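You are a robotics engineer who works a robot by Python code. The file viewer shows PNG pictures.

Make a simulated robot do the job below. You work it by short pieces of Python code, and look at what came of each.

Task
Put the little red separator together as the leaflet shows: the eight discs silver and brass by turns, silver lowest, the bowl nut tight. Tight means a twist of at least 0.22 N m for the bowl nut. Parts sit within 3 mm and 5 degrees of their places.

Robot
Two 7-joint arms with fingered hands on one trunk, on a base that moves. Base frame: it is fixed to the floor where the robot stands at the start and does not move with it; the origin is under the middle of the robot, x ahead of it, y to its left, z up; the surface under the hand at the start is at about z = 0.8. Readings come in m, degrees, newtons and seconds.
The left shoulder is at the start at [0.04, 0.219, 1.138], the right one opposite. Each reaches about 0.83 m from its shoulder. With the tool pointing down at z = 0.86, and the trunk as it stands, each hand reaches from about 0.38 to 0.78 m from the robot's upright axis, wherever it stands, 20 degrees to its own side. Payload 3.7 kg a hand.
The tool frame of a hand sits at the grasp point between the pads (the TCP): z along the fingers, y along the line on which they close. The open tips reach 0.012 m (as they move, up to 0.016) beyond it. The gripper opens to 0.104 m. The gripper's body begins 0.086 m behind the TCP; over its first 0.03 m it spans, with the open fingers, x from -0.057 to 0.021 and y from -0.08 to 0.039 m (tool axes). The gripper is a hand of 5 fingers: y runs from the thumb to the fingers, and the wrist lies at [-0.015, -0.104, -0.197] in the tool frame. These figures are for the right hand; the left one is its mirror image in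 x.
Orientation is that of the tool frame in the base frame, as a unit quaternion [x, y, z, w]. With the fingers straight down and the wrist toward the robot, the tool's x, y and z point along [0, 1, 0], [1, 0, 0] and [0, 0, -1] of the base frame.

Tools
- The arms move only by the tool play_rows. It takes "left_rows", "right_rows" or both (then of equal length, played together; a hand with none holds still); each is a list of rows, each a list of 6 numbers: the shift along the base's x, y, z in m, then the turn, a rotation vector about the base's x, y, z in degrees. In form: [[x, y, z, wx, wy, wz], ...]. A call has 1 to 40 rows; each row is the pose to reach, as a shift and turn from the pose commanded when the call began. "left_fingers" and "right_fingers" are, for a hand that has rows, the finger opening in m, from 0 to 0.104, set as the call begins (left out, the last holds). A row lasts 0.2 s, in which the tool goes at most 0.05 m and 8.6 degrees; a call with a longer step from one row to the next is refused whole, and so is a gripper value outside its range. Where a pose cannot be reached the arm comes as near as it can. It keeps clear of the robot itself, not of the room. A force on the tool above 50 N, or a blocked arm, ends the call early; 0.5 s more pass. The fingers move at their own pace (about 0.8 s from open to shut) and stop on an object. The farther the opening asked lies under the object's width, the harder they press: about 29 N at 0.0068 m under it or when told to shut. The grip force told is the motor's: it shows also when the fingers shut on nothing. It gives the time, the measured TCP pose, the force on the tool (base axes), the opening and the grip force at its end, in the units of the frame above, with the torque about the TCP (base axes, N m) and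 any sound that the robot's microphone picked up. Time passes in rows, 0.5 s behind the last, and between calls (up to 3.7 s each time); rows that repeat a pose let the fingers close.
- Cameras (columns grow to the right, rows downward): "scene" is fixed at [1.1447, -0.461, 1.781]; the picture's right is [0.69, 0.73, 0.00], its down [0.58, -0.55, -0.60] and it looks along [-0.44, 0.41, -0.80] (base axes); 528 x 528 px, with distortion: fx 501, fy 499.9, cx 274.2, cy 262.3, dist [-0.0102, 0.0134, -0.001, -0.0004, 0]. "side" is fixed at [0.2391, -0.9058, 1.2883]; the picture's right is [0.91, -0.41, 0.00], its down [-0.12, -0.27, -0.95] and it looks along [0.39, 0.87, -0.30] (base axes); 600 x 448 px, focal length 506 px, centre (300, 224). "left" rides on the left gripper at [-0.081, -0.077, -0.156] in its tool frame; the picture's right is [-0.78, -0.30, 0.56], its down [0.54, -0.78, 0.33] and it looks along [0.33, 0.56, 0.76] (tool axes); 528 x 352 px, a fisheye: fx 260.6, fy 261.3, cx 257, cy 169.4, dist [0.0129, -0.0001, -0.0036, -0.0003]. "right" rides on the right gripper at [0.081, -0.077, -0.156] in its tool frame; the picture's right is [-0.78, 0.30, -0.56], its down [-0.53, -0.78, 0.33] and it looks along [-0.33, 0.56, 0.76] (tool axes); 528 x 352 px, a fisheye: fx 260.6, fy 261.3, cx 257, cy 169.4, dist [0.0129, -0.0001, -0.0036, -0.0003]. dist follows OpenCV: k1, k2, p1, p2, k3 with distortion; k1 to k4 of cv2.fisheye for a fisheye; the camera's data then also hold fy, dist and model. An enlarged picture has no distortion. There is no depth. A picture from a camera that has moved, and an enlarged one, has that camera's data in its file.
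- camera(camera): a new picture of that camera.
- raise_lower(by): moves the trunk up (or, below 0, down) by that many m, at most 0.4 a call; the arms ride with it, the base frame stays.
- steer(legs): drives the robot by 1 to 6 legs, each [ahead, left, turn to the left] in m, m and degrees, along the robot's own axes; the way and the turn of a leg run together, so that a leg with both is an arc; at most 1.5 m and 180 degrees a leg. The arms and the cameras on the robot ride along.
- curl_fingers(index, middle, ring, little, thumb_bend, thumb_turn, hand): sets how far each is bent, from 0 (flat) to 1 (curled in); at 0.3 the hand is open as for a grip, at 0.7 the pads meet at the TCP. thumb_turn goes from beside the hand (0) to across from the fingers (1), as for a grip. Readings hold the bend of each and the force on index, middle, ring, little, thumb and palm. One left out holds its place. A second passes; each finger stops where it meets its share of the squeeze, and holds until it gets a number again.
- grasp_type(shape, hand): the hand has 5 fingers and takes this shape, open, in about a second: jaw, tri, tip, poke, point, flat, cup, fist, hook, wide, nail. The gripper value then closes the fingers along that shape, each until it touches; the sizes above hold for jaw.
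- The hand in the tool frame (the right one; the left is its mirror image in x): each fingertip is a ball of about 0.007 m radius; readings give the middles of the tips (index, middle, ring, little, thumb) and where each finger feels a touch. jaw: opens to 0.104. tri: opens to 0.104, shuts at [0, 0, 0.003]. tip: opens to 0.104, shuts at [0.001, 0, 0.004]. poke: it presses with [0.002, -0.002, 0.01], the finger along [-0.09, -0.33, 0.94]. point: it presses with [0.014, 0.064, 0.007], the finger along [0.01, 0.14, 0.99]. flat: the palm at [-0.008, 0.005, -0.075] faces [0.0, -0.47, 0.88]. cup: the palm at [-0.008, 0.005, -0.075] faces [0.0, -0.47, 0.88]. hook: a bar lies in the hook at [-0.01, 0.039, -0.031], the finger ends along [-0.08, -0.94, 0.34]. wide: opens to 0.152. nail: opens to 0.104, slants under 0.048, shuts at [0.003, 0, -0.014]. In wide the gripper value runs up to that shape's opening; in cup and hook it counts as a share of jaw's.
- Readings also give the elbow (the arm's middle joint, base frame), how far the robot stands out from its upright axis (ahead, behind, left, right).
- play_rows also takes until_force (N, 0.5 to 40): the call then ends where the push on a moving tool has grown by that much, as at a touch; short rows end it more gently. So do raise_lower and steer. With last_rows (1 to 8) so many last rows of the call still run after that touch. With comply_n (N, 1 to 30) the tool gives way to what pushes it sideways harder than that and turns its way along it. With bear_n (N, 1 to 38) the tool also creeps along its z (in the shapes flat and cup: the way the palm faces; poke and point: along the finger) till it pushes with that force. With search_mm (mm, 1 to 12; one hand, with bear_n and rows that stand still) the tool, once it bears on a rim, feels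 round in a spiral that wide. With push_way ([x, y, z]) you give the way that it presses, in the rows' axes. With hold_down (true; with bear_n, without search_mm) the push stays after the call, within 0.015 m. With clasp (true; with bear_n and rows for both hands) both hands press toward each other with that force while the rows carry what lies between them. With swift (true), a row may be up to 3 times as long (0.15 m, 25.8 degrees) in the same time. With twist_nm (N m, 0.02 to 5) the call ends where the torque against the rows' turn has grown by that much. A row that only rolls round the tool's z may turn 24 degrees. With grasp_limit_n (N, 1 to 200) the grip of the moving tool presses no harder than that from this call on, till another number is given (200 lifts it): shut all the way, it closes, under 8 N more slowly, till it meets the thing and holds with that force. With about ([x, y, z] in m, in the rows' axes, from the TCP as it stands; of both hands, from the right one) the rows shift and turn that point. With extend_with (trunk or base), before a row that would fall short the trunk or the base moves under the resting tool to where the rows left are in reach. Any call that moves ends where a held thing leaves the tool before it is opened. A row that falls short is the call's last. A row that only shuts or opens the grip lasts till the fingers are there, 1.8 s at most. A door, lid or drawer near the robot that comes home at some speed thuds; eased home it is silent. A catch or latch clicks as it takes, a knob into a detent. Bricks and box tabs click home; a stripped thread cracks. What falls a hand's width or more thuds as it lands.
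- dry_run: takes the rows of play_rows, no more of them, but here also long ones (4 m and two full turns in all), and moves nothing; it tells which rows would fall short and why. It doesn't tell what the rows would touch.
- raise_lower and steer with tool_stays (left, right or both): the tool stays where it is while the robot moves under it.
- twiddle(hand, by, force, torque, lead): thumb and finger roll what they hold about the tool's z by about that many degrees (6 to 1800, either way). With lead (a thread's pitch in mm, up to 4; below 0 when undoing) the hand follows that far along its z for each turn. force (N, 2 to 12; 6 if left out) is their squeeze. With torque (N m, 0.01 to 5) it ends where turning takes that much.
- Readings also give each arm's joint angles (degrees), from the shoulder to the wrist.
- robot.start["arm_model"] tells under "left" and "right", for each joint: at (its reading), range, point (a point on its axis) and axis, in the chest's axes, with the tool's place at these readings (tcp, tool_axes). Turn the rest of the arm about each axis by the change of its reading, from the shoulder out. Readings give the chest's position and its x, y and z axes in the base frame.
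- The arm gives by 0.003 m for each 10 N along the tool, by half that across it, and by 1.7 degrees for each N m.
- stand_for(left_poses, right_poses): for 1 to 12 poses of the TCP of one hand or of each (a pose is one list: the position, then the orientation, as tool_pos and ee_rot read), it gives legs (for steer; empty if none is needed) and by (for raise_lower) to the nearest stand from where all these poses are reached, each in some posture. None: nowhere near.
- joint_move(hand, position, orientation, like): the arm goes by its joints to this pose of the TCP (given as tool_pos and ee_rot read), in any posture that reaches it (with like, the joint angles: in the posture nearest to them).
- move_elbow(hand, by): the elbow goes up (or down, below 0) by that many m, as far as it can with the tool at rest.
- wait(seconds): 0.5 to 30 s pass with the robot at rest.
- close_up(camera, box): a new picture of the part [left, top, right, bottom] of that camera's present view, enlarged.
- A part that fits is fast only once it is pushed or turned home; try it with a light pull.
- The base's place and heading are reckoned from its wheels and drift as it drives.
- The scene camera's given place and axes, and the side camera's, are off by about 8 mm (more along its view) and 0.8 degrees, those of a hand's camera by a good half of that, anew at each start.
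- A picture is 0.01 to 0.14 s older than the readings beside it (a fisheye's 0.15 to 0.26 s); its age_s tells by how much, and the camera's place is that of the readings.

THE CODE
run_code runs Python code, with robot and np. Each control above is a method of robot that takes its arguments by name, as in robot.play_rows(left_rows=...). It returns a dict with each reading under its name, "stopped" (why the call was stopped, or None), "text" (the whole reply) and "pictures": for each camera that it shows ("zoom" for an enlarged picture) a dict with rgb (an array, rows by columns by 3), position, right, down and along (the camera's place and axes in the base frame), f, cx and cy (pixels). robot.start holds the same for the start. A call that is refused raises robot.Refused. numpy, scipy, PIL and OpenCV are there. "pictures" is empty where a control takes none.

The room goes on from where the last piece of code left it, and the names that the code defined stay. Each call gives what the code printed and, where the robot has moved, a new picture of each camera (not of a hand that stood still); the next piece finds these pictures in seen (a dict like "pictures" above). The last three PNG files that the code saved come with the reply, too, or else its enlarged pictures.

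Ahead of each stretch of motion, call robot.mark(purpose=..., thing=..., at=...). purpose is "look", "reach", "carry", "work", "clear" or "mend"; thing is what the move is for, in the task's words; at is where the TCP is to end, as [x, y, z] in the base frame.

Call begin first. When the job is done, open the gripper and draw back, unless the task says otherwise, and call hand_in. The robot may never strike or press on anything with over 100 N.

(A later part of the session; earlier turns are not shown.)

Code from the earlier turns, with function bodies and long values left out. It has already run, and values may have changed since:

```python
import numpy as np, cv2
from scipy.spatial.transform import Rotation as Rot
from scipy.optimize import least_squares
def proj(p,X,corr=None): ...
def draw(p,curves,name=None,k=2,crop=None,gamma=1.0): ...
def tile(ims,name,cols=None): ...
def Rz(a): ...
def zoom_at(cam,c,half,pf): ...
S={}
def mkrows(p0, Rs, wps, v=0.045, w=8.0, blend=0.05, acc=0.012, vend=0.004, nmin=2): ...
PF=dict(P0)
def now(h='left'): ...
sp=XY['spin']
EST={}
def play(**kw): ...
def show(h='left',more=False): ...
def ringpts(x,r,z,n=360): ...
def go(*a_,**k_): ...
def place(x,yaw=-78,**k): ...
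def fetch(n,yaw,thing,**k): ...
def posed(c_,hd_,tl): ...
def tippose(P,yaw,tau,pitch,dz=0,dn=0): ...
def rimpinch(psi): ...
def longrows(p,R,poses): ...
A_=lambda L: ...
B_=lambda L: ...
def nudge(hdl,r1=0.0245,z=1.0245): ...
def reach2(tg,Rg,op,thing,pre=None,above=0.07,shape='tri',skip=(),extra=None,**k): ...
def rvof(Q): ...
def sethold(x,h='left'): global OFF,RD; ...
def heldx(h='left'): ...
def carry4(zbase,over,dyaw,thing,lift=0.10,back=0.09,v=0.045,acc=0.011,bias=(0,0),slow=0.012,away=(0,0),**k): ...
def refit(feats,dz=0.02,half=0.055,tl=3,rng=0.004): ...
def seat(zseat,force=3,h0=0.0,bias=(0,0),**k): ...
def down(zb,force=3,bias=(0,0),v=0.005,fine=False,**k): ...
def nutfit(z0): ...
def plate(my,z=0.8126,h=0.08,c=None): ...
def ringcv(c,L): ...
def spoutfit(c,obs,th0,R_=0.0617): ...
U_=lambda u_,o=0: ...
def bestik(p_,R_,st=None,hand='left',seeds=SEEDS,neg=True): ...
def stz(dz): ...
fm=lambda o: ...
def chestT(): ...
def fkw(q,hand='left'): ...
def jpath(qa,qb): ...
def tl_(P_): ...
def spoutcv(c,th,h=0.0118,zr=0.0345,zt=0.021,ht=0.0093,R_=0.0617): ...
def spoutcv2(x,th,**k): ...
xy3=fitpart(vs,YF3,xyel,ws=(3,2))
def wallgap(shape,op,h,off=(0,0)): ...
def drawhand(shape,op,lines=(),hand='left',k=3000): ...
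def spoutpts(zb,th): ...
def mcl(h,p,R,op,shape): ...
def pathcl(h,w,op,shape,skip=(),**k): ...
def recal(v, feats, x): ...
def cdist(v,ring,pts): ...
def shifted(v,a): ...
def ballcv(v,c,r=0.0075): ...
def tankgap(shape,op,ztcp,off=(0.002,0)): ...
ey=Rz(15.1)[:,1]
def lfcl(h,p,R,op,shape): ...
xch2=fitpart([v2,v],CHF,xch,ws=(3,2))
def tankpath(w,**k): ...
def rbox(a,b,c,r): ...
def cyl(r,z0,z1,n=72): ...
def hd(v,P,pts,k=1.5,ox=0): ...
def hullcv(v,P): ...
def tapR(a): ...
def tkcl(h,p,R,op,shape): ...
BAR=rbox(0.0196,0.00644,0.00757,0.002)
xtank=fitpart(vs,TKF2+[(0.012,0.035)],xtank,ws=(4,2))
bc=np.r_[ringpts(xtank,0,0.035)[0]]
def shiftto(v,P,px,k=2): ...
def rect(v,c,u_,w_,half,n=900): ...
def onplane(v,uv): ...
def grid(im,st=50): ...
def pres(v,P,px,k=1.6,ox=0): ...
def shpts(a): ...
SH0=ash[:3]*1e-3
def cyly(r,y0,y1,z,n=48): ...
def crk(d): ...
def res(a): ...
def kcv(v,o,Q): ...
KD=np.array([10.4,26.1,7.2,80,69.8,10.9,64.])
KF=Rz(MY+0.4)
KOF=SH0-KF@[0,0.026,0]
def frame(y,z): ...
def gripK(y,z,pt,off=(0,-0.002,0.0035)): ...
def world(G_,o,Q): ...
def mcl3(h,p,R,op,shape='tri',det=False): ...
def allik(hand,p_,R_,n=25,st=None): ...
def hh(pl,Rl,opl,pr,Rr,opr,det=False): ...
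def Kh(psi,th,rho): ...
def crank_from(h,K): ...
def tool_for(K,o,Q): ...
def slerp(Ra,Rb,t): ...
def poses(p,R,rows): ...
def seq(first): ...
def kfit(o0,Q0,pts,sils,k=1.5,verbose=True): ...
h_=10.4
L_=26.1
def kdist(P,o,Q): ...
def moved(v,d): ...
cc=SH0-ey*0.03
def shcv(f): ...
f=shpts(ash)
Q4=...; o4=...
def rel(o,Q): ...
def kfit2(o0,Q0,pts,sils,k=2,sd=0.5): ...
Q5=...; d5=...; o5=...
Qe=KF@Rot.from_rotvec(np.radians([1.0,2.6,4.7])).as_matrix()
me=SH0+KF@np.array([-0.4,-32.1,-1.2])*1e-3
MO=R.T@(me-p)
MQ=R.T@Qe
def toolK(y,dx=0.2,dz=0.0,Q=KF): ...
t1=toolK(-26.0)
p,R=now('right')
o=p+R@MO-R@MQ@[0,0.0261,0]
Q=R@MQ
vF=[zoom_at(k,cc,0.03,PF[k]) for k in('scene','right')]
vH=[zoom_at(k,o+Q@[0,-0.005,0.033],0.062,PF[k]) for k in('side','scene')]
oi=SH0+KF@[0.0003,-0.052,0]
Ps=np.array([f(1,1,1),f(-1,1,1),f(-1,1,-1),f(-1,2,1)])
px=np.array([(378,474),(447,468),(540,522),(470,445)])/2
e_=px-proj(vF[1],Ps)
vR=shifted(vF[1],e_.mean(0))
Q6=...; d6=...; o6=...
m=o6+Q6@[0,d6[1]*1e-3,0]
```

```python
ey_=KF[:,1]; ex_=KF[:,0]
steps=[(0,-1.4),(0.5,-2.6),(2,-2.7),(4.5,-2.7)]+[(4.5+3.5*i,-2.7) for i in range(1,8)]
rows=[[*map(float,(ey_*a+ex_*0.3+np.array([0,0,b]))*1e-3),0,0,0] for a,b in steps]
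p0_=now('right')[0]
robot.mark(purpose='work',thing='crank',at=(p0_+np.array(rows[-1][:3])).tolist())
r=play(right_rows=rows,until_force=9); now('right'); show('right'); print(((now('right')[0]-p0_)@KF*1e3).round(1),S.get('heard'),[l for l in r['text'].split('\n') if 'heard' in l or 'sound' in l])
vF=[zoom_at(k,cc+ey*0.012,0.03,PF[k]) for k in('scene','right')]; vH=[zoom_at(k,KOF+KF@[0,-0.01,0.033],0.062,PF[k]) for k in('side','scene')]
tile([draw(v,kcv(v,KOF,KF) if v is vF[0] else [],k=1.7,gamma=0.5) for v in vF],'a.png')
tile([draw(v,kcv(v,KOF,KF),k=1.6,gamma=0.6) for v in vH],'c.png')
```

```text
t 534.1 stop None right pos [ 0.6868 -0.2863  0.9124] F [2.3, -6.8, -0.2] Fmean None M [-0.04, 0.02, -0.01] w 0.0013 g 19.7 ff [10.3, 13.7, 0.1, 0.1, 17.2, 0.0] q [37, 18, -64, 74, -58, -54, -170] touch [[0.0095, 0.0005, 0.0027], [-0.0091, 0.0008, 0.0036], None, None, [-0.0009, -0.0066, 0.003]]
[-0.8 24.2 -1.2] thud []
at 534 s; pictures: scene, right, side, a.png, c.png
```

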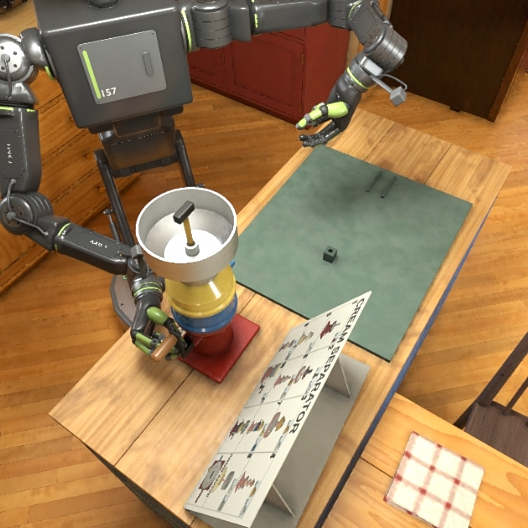

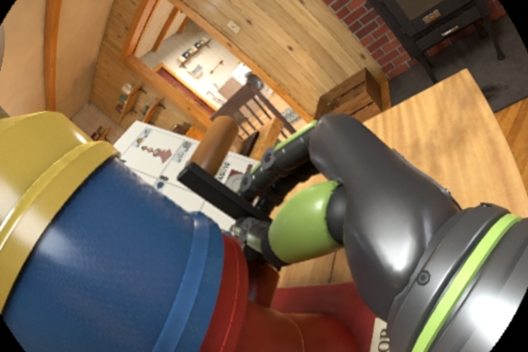

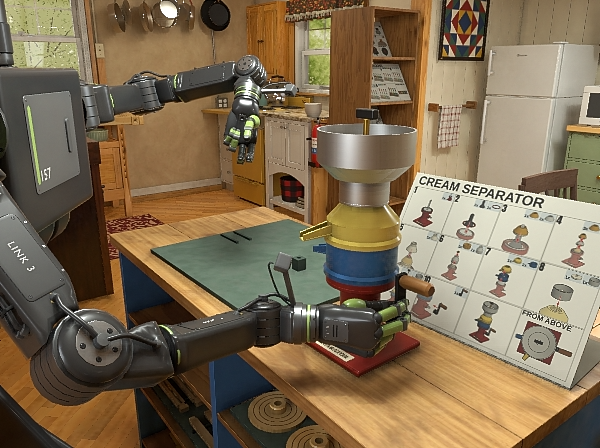

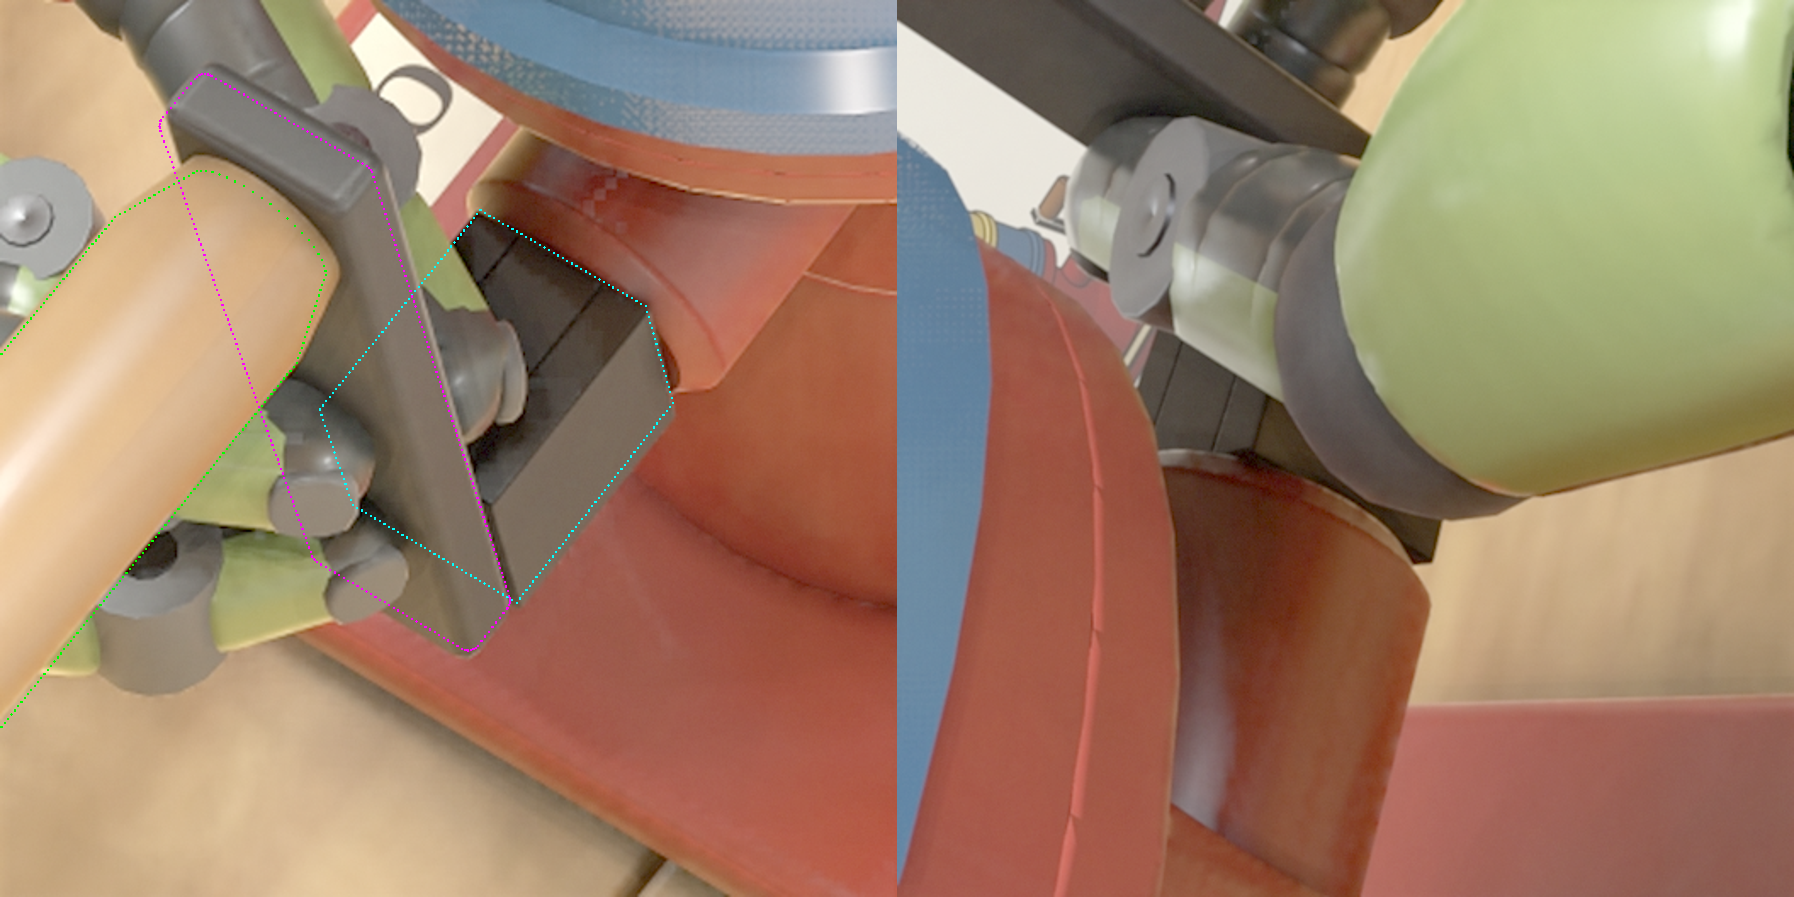

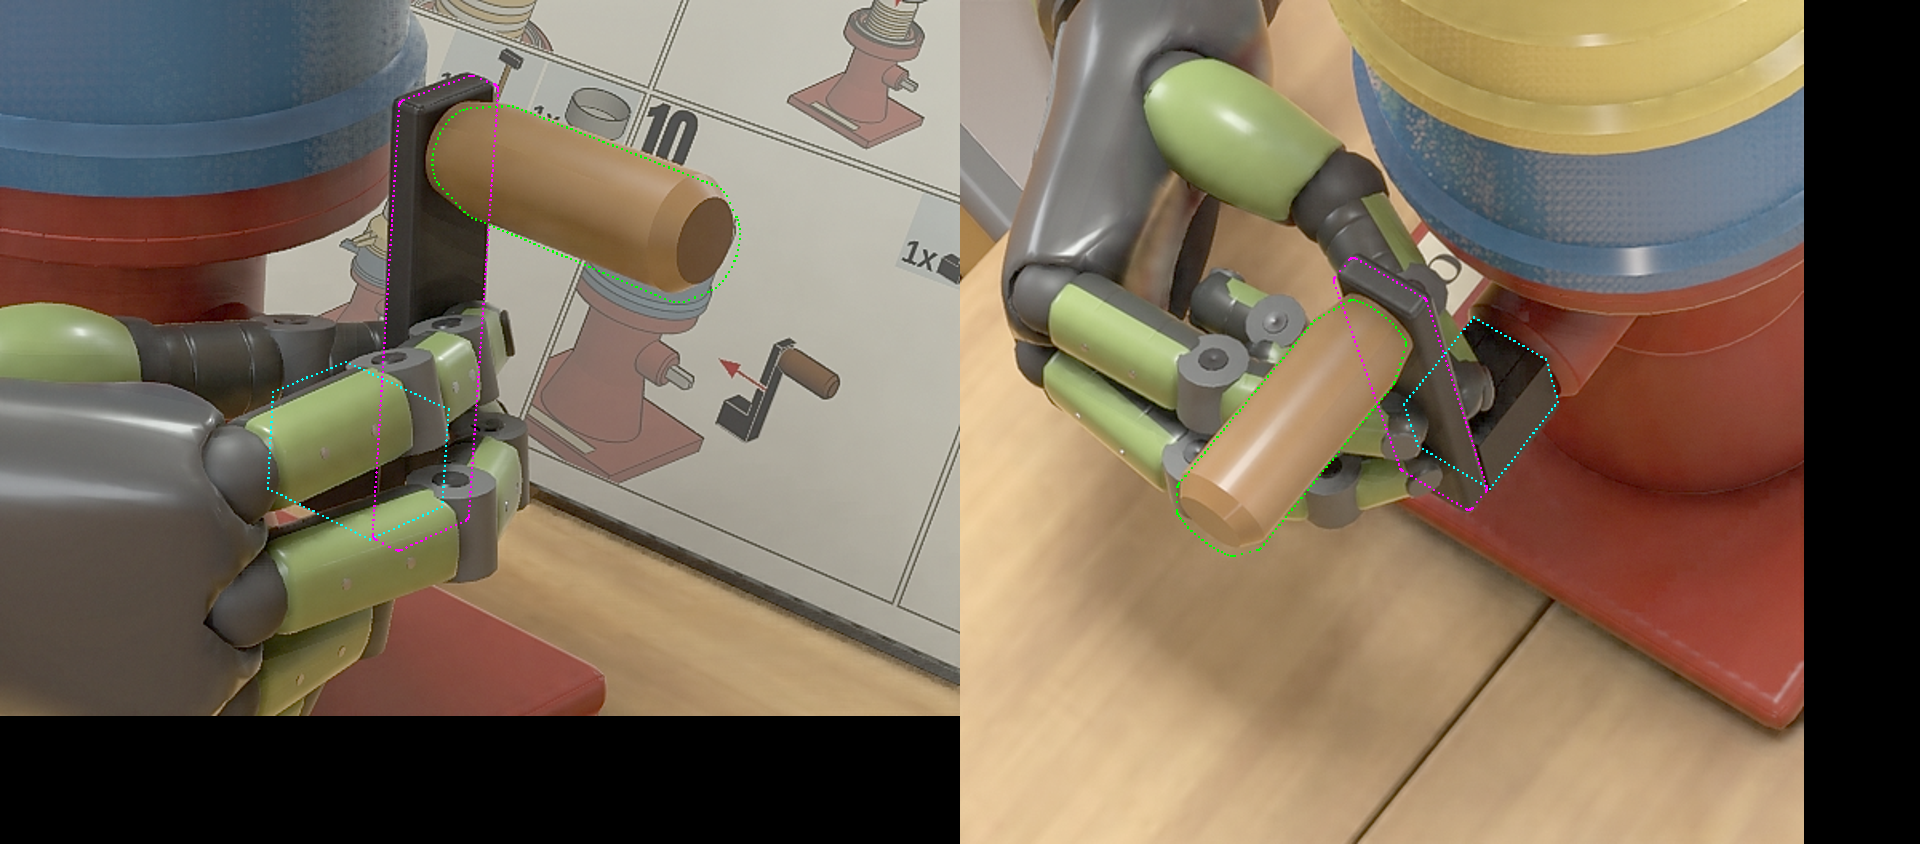

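```python
p,R=now('right'); print(((EST['right'][0]-p)@KF*1e3).round(1))
d=(EST['right'][0]-p); mv=-d+KF@np.array([0,-0.0012,0.0012])
for op in(0.020,):
    for t_ in(0,0.02,0.05): print(mcl3('right',p+KF@np.array([-t_,-0.0012,0.0012]),R,op)[0])
robot.mark(purpose='clear',thing='crank',at=(p-ex_*0.12-ey_*0.05+[0,0,0.04]).tolist())
play(right_rows=[[*map(float,mv*0.6),0,0,0],[*map(float,mv),0,0,0],[*map(float,mv),0,0,0]],right_fingers=0.020,grasp_limit_n=200); now('right'); show('right'); print(S['right_fingertips'])
assert max(S['right_finger forces'])<1.0
p,R=now('right')
go('right',[(p-ex_*0.045,R,0.015),(p-ex_*0.11-ey_*0.04+[0,0,0.03],R)],v=0.02,acc=0.006,vend=0.006,check=True)
vF=[zoom_at(k,cc+ey*0.012,0.035,PF[k]) for k in('side','scene')]; vH=[zoom_at(k,KOF+KF@[0,-0.01,0.033],0.062,PF[k]) for k in('side','scene')]
tile([draw(v,kcv(v,KOF,KF),k=1.6,gamma=0.5) for v in vF],'a.png')
tile([draw(v,kcv(v,KOF,KF),k=1.6,gamma=0.6) for v in vH],'c.png')
```

```text
[ 0.7  3.4 -1.9]
[11.0, 34.0, 11.0, 31.0]
[16.0, 50.0, 17.0, 31.0]
[27.0, 78.0, 37.0, 31.0]
t 535.2 stop None right pos [ 0.6876 -0.2854  0.9143] F [-0.3, -0.2, -0.3] Fmean None M [-0.01, 0.03, 0.0] w 0.0213 g 0.1 ff [0.1, 0.1, 0.1, 0.0, 0.0, 0.0] q [37, 18, -64, 74, -57, -53, -171] 
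[[0.0083, 0.0182, 0.004], [-0.0095, 0.018, 0.0034], [-0.0241, -0.0067, -0.0593], [-0.0362, -0.0068, -0.0645], [-0.0002, -0.0181, 0.0031]]
go n=10 err [1.3 0.5 0.3] [ 0.1 -0.1  0.1] | t 537.7 stop None right pos [ 0.5936 -0.3529  0.9446] F [-0.3, 0.1, -0.8] Fmean None M [0.02, 0.04, -0.03] w 0.0214 g 0.0 ff [0.0, 0.0, 0.0, 0.1, 0.1, 0.0] q [33, 40, -67, 98, -51, -58, -170]
at 538 s; pictures: scene, right, side, a.png, c.png
```

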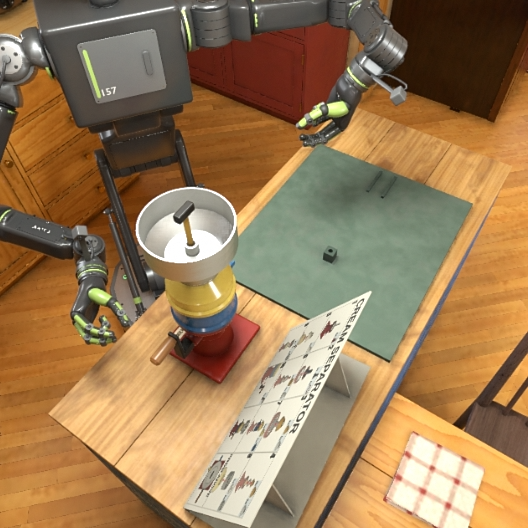

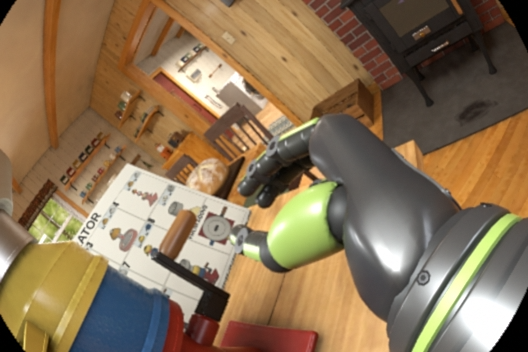

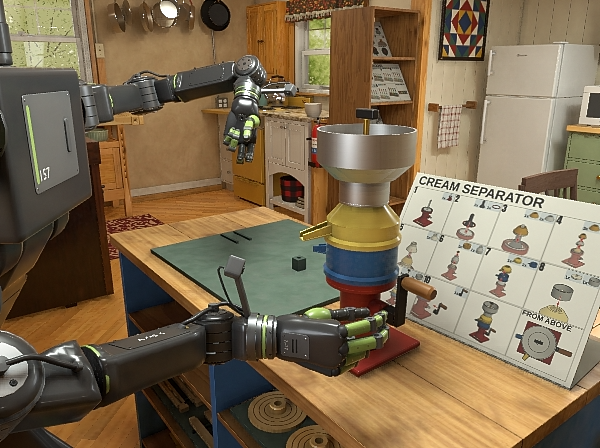

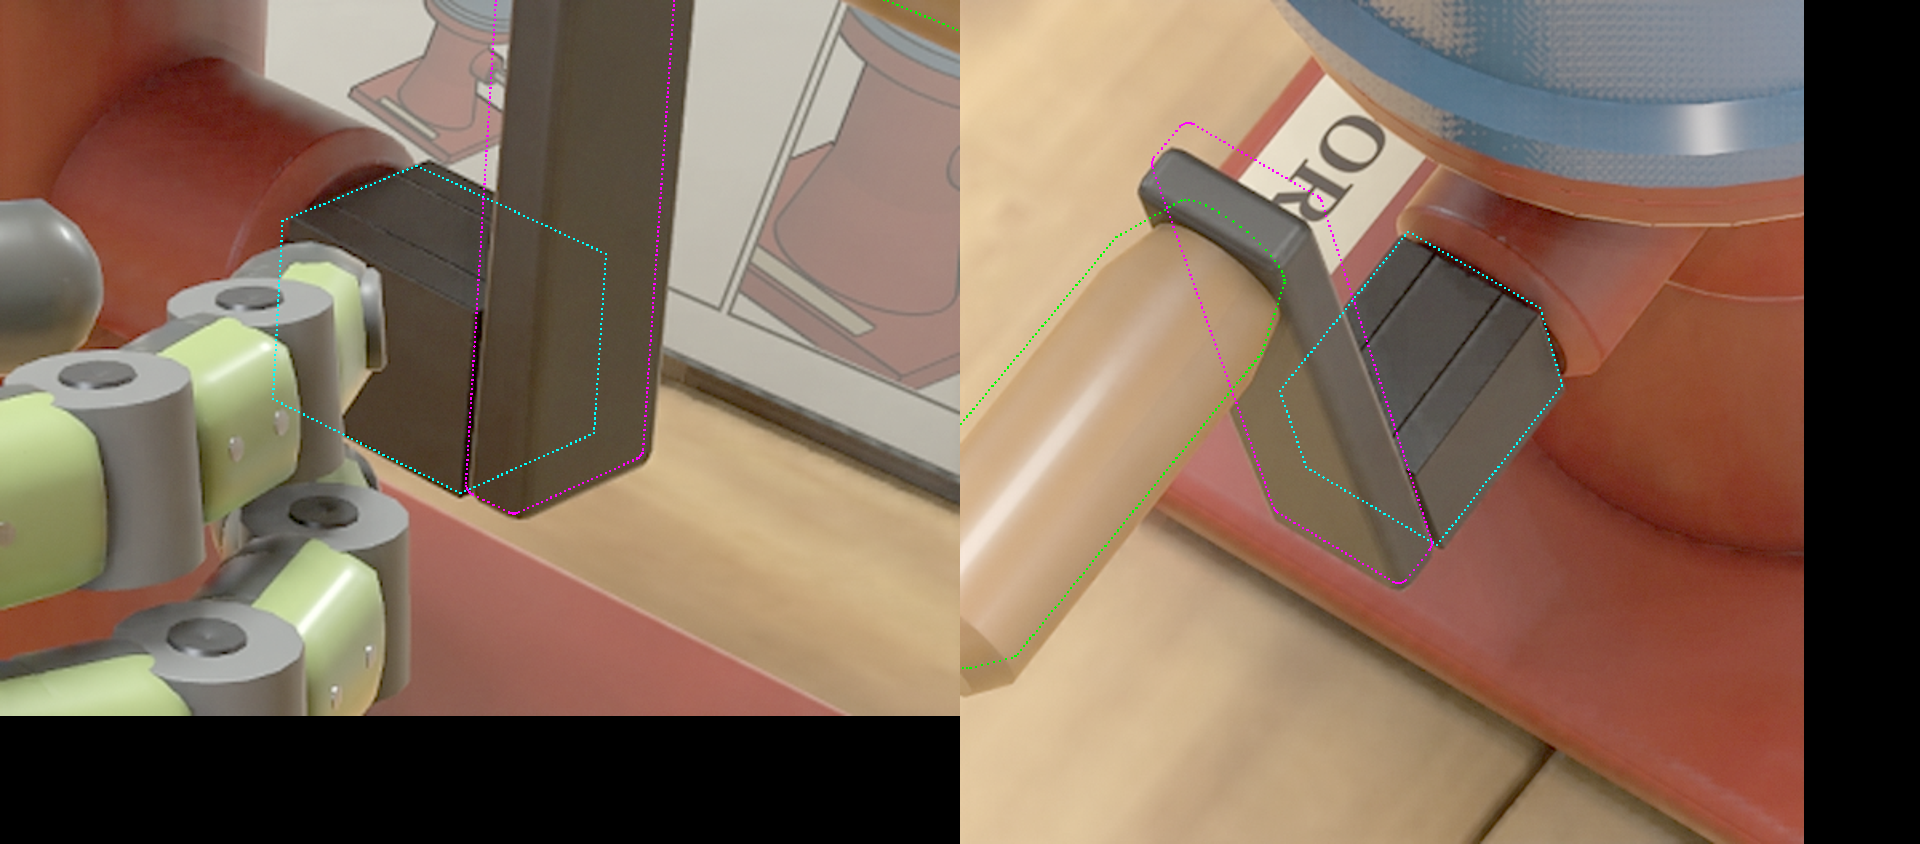

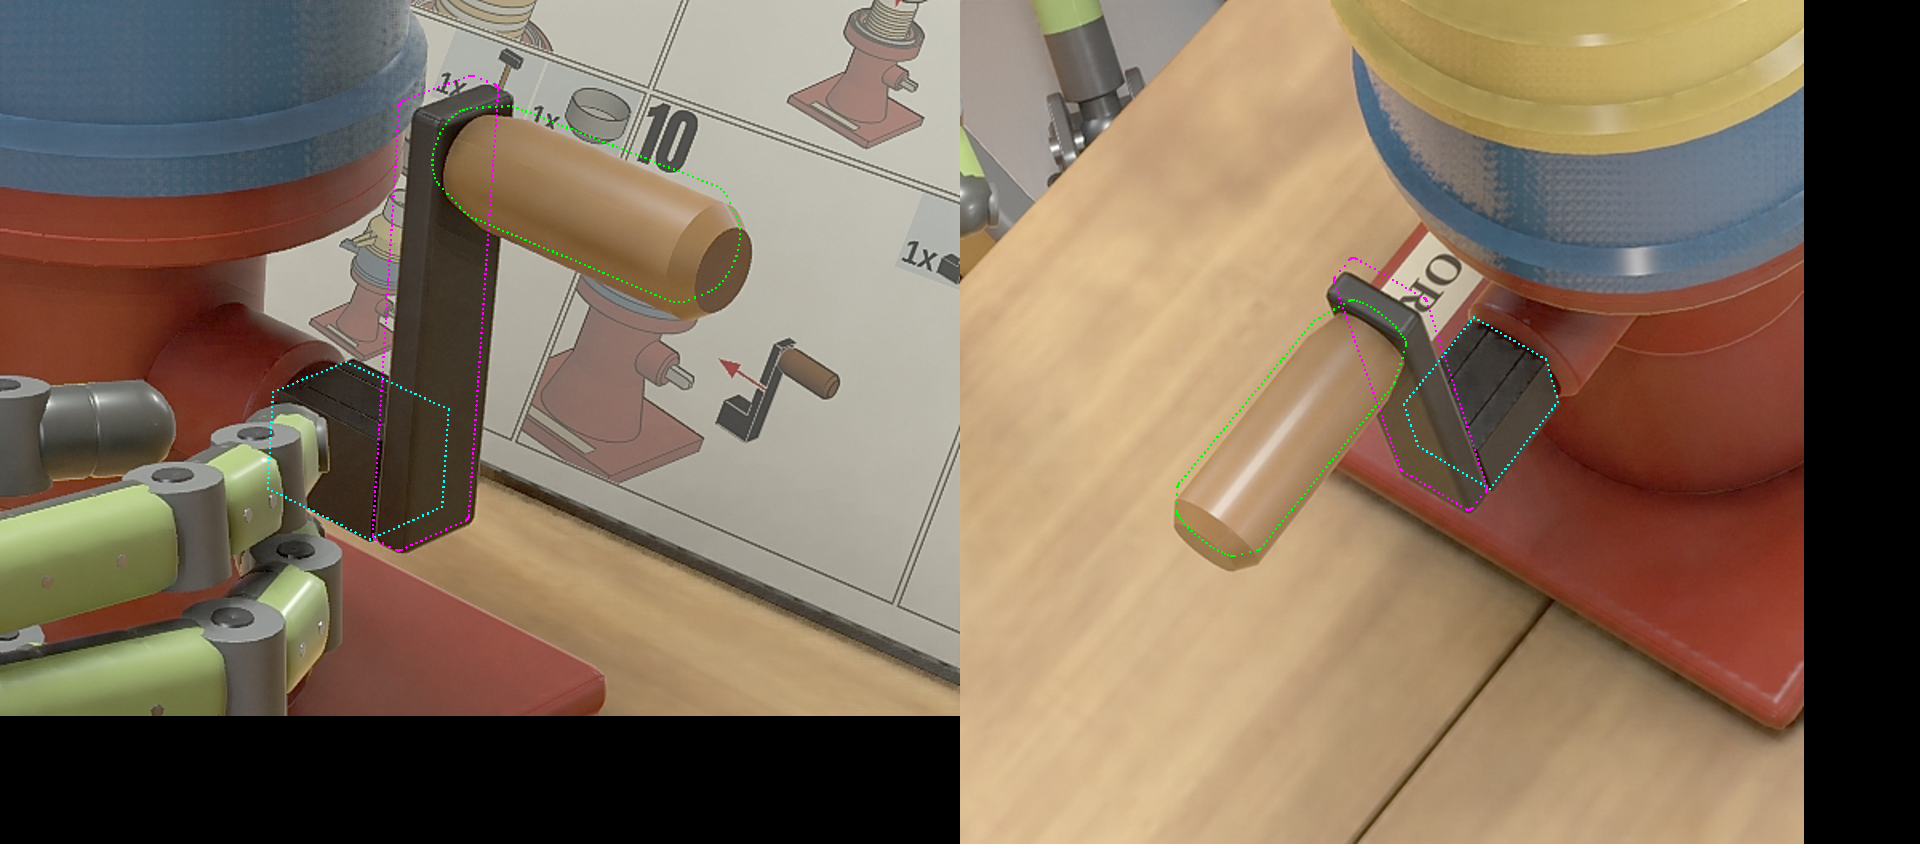

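```python
KD=np.array([10.7,25.8,8.0,79.7,70.0,11.0,63.8])
o7,Q7,d7=kfit2(KOF,KF,[(vF[0],0,[(h_,L_,h_),(-h_,0,h_),(-h_,0,-h_)],[(428,160),(478,311),(461,496)]),
  (vF[1],960,[(-h_,L_,h_),(h_,L_,h_),(h_,L_,-h_),(h_,0,h_),(h_,0,-h_)],[(1407,236),(1542,313),(1565,388),(1414,476),(1440,547)]),(vH[0],0,[(0,-64,70)],[(724,270)]),(vH[1],960,[(0,-64,70)],[(1203,541)])],
 [(vF[0],0,'arm',[(508,30),(690,30),(660,380),(580,491)]),(vH[0],0,'hdl',[(560,129),(700,188),(540,247),(660,309),(752,262)]),(vH[0],0,'arm',[(411,160),(392,360),(497,270),(450,98)]),
  (vH[1],960,'hdl',[(1280,366),(1200,468),(1350,448),(1280,540)]),(vF[1],960,'arm',[(1240,184),(1340,300),(1330,551)])],k=1.6)
m=o7+Q7@[0,d7[1]*1e-3,0]; print('mouth',((m-SH0)@KF*1e3).round(1),'arm inner face from spindle',((o7[:2]-sp)@ey[:2]*1e3).round(1),'rot',np.degrees(Rot.from_matrix(KF.T@Q7).as_rotvec()).round(1))
vs=[zoom_at(k,np.r_[sp,1.07],0.17,PF[k]) for k in('side','scene')]
xb_=np.r_[0.6667,-0.1939,0.9435,0,0]; ct=np.r_[bc[:2],1.2137]
cv=[ringpts(xb_,0.066,0.001,120),ringpts(xy3,0.066,0.001,120),ringpts(xch2,0.042,0.0063,90),ringpts(xtank,0.08,0.086,120),spoutcv(xb_[:3],110.1),spoutcv(xy3[:3],175.1)]
tile([draw(v,cv+[hullcv(v,BAR@Rz(105.1).T+ct)],k=1.6,gamma=0.8) for v in vs],'a.png')
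v1=zoom_at('scene',xb_[:3]+Rz(110)@[0.09,0,0.02],0.035,PF['scene']); v2=zoom_at('side',xb_[:3]+Rz(150)@[0.09,0,0.05],0.06,PF['side'])
tile([draw(v,cv[4:],k=1.6) for v in(v2,v1)],'b.png')
```

```text
[10.5 25.9  7.7 79.2 69.7 11.1 63.8] [-0.  -0.   0.2  1.2  0.1 -1.  -0.3 -0.6 -1.2  0.4  0.2 -0.6 -0.2  0.4
  0.9  0.8 -0.3 -1.3  0.2  3.6  1.4 -2.1  1.6 -0.7 -0.9  0.3 -3.   0.5
  0.5 -1.5 -1.5 -0.5 -0.3  0.8 -0.6  0.3  1.7 -0.5 -0.5  0.9 -0.3  0.2
 -0.6 -0.9 -0.5  0.2 -0. ]
mouth [ 0.6 -0.4  0.7] arm inner face from spindle -87.1 rot [ 2.   0.2 -0.3]
at 538 s; pictures: a.png, b.png
```

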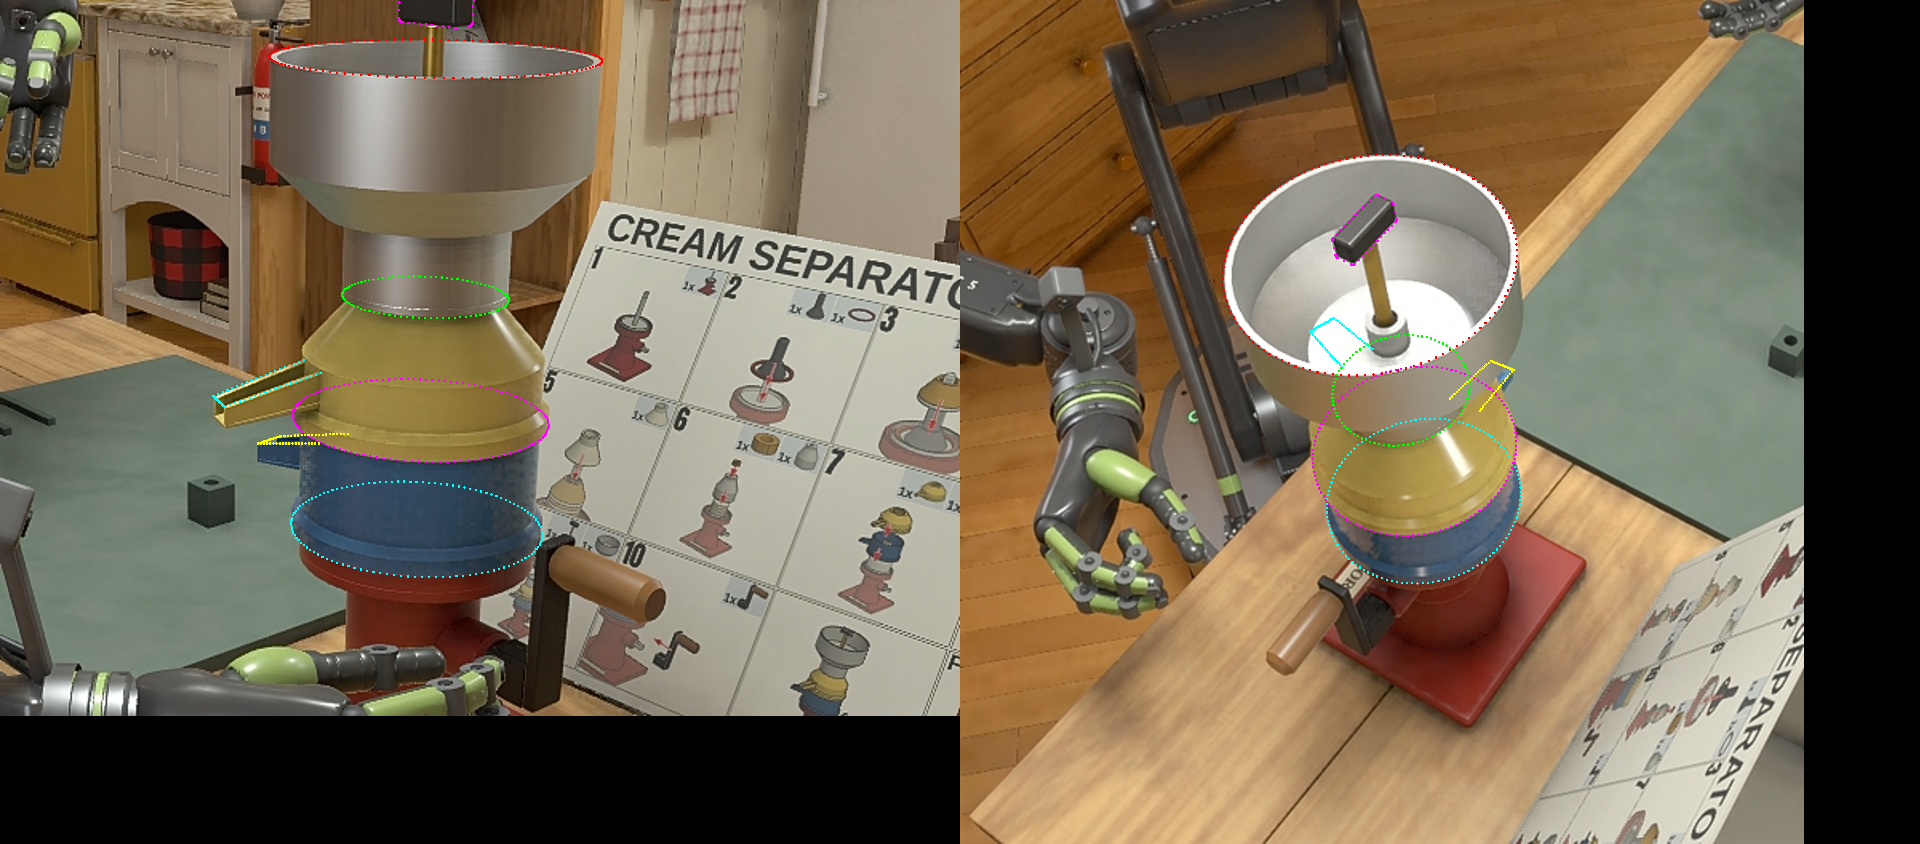

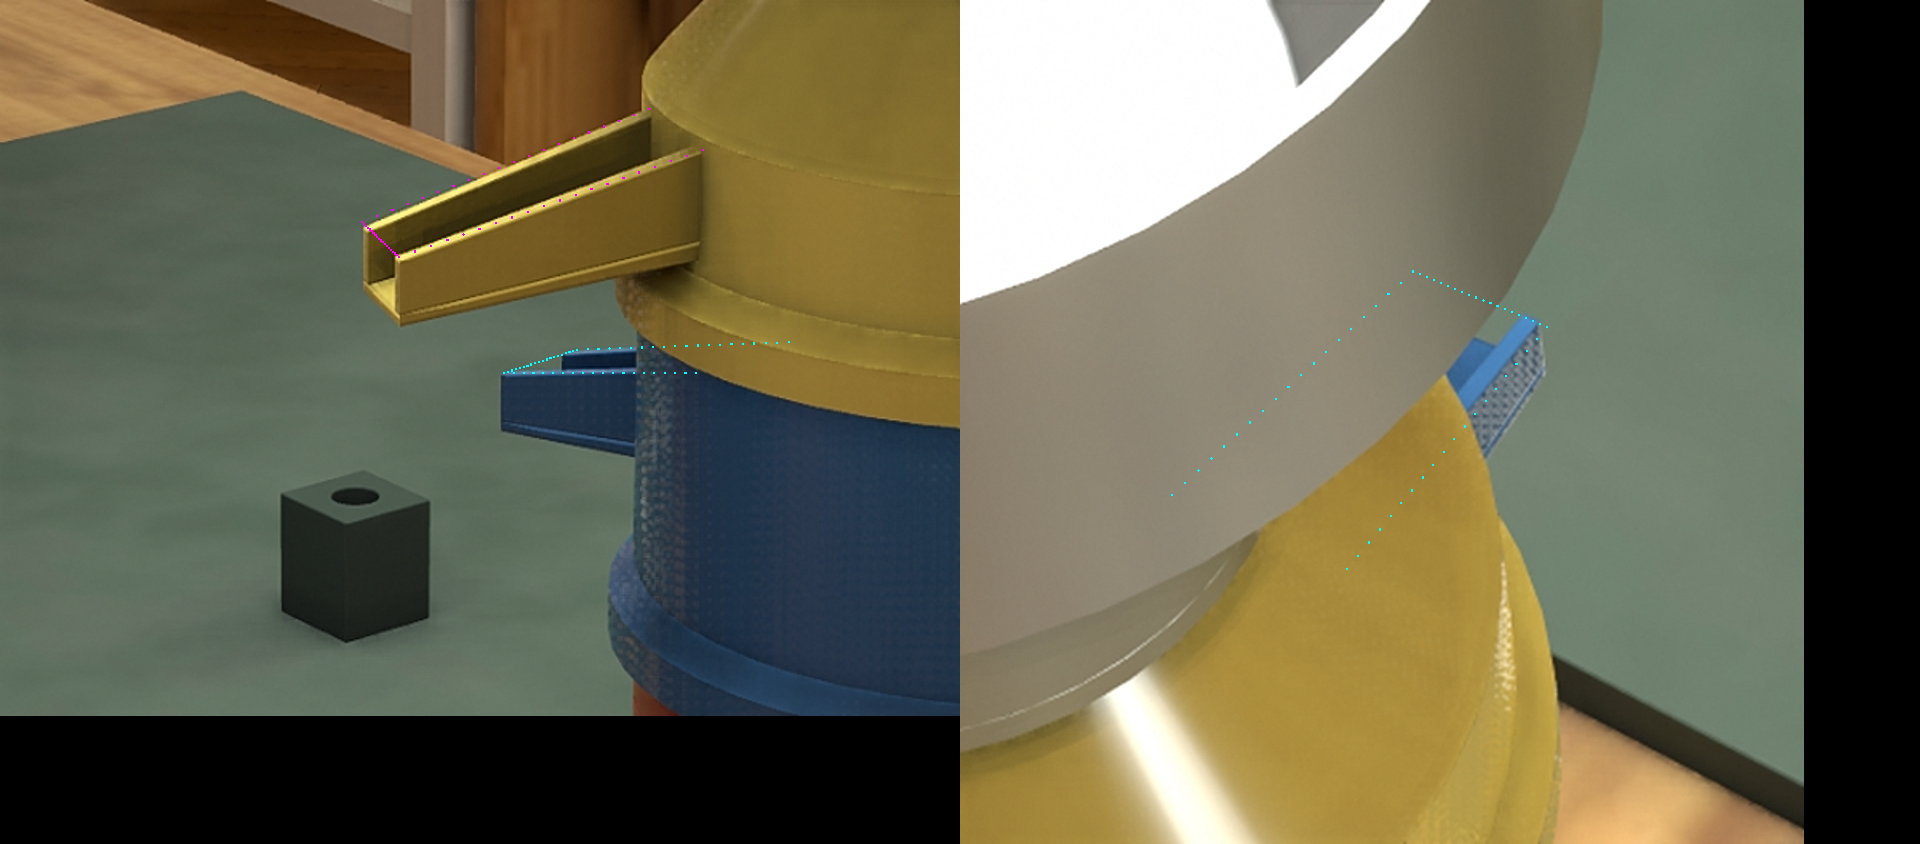

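```python
p,R=now('right'); tg=p-ex_*0.07-ey_*0.04+[0,0,0.04]
rows=[list(map(float,r_)) for r_ in mkrows(p,R,[(tg,R)],v=0.025,acc=0.008,vend=0.005)]
print([min(mcl3('right',a,A,0.104)[0]) for a,A in poses(p,R,rows)])
r=robot.dry_run(right_rows=rows); assert r['text'].startswith('every'),r['text']
robot.mark(purpose='clear',thing='separator',at=tg.tolist())
play(right_rows=rows,left_rows=[[0.]*6]*len(rows),right_fingers=0.104,left_fingers=0.104); now('left'); now('right'); show('left'); show('right')
vH=[zoom_at(k,KOF+KF@[0,-0.01,0.033],0.062,PF[k]) for k in('side','scene')]
tile([draw(v,kcv(v,o7,Q7),k=1.5,gamma=0.7) for v in vH],'a.png')
```

```text
[59.0, 69.0, 78.0, 88.0, 95.0, 100.0, 102.0]
t 539.6 stop None left pos [0.5729 0.168  1.1157] F [-0.7, 0.2, -0.6] Fmean None M [-0.03, -0.01, 0.0] w 0.0985 g 0.1 ff [0.1, 0.1, 0.0, 0.0, 0.0, 0.0] q [95, 82, -84, 99, 130, -95, 117] 
t 539.6 stop None right pos [ 0.5352 -0.4096  0.9855] F [0.4, -0.3, 0.3] Fmean None M [0.0, 0.01, 0.0] w 0.1033 g 0.0 ff [0.0, 0.0, 0.0, 0.1, 0.0, 0.0] q [30, 57, -63, 111, -47, -56, -167]
at 540 s; pictures: scene, right, left, side, a.png
```

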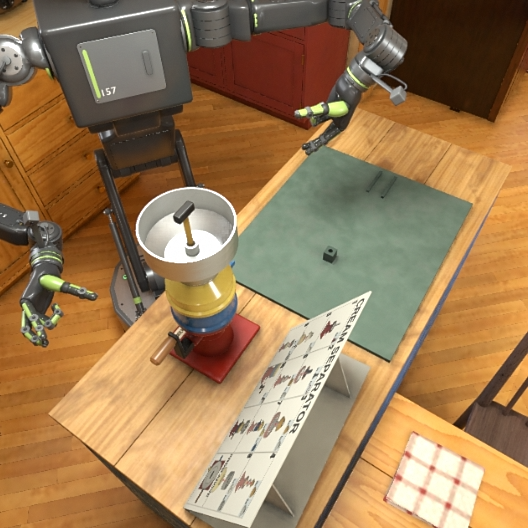

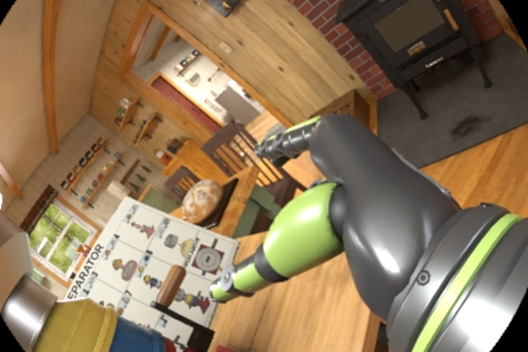

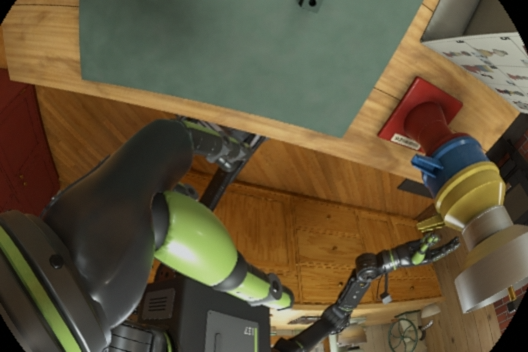

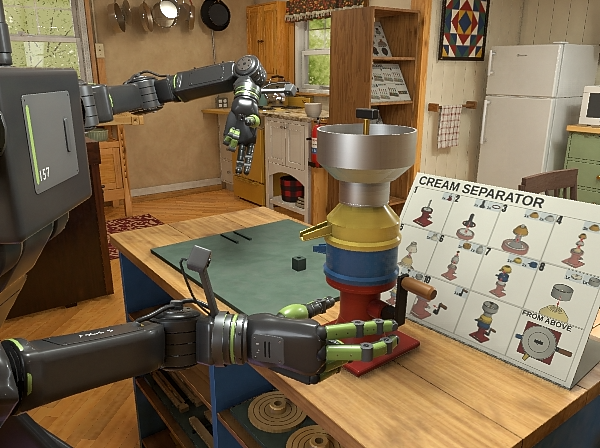

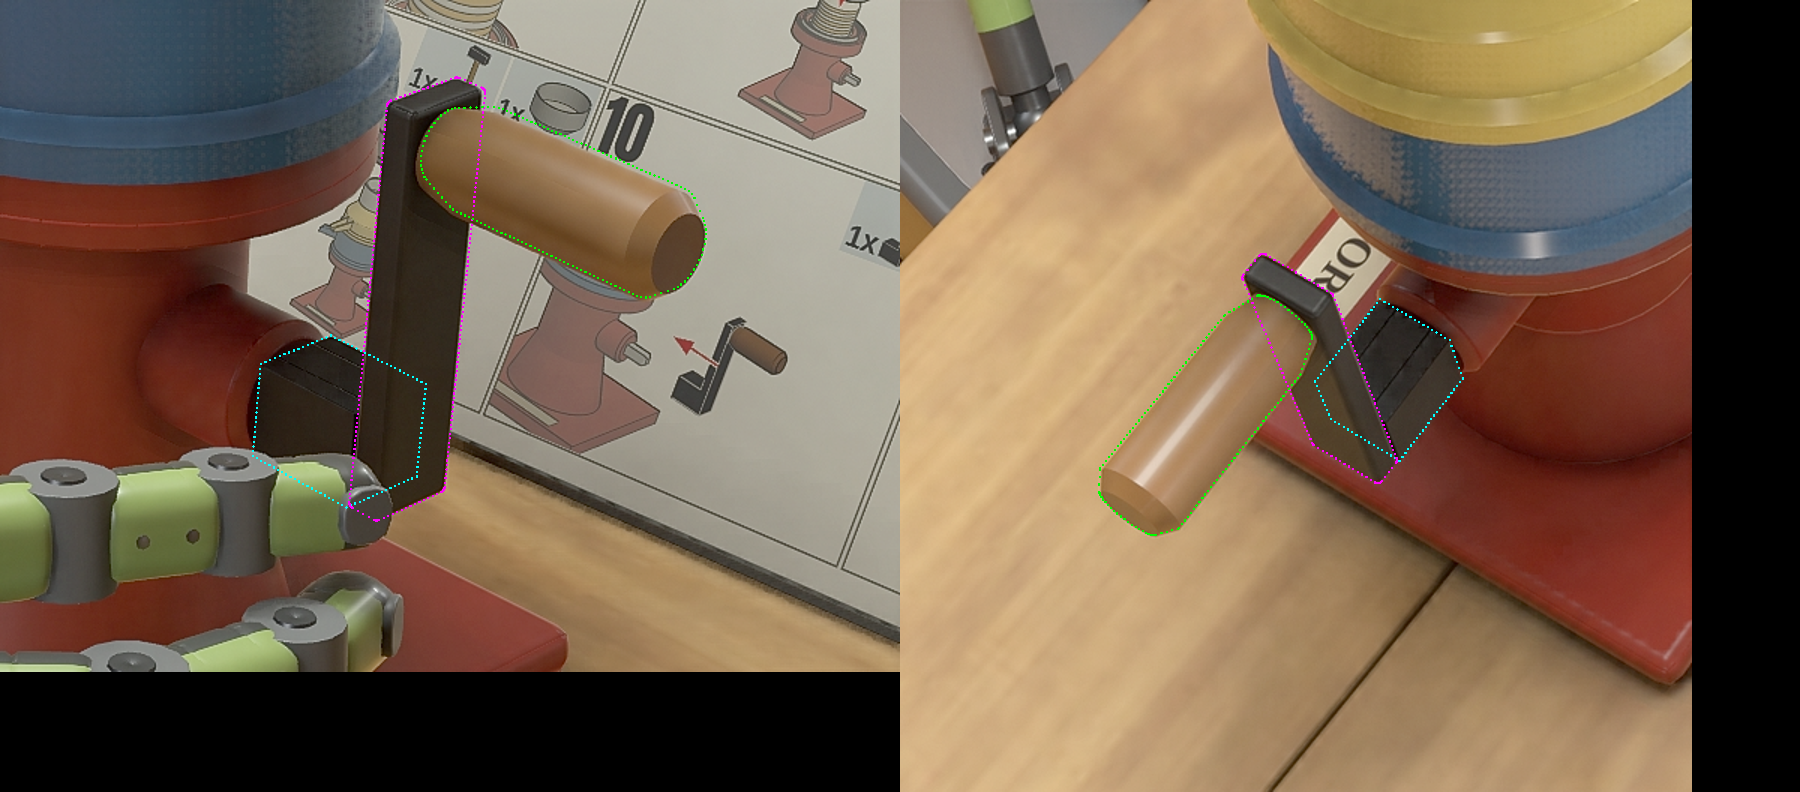

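Request:
hand_in()

```text
Handed in.
```

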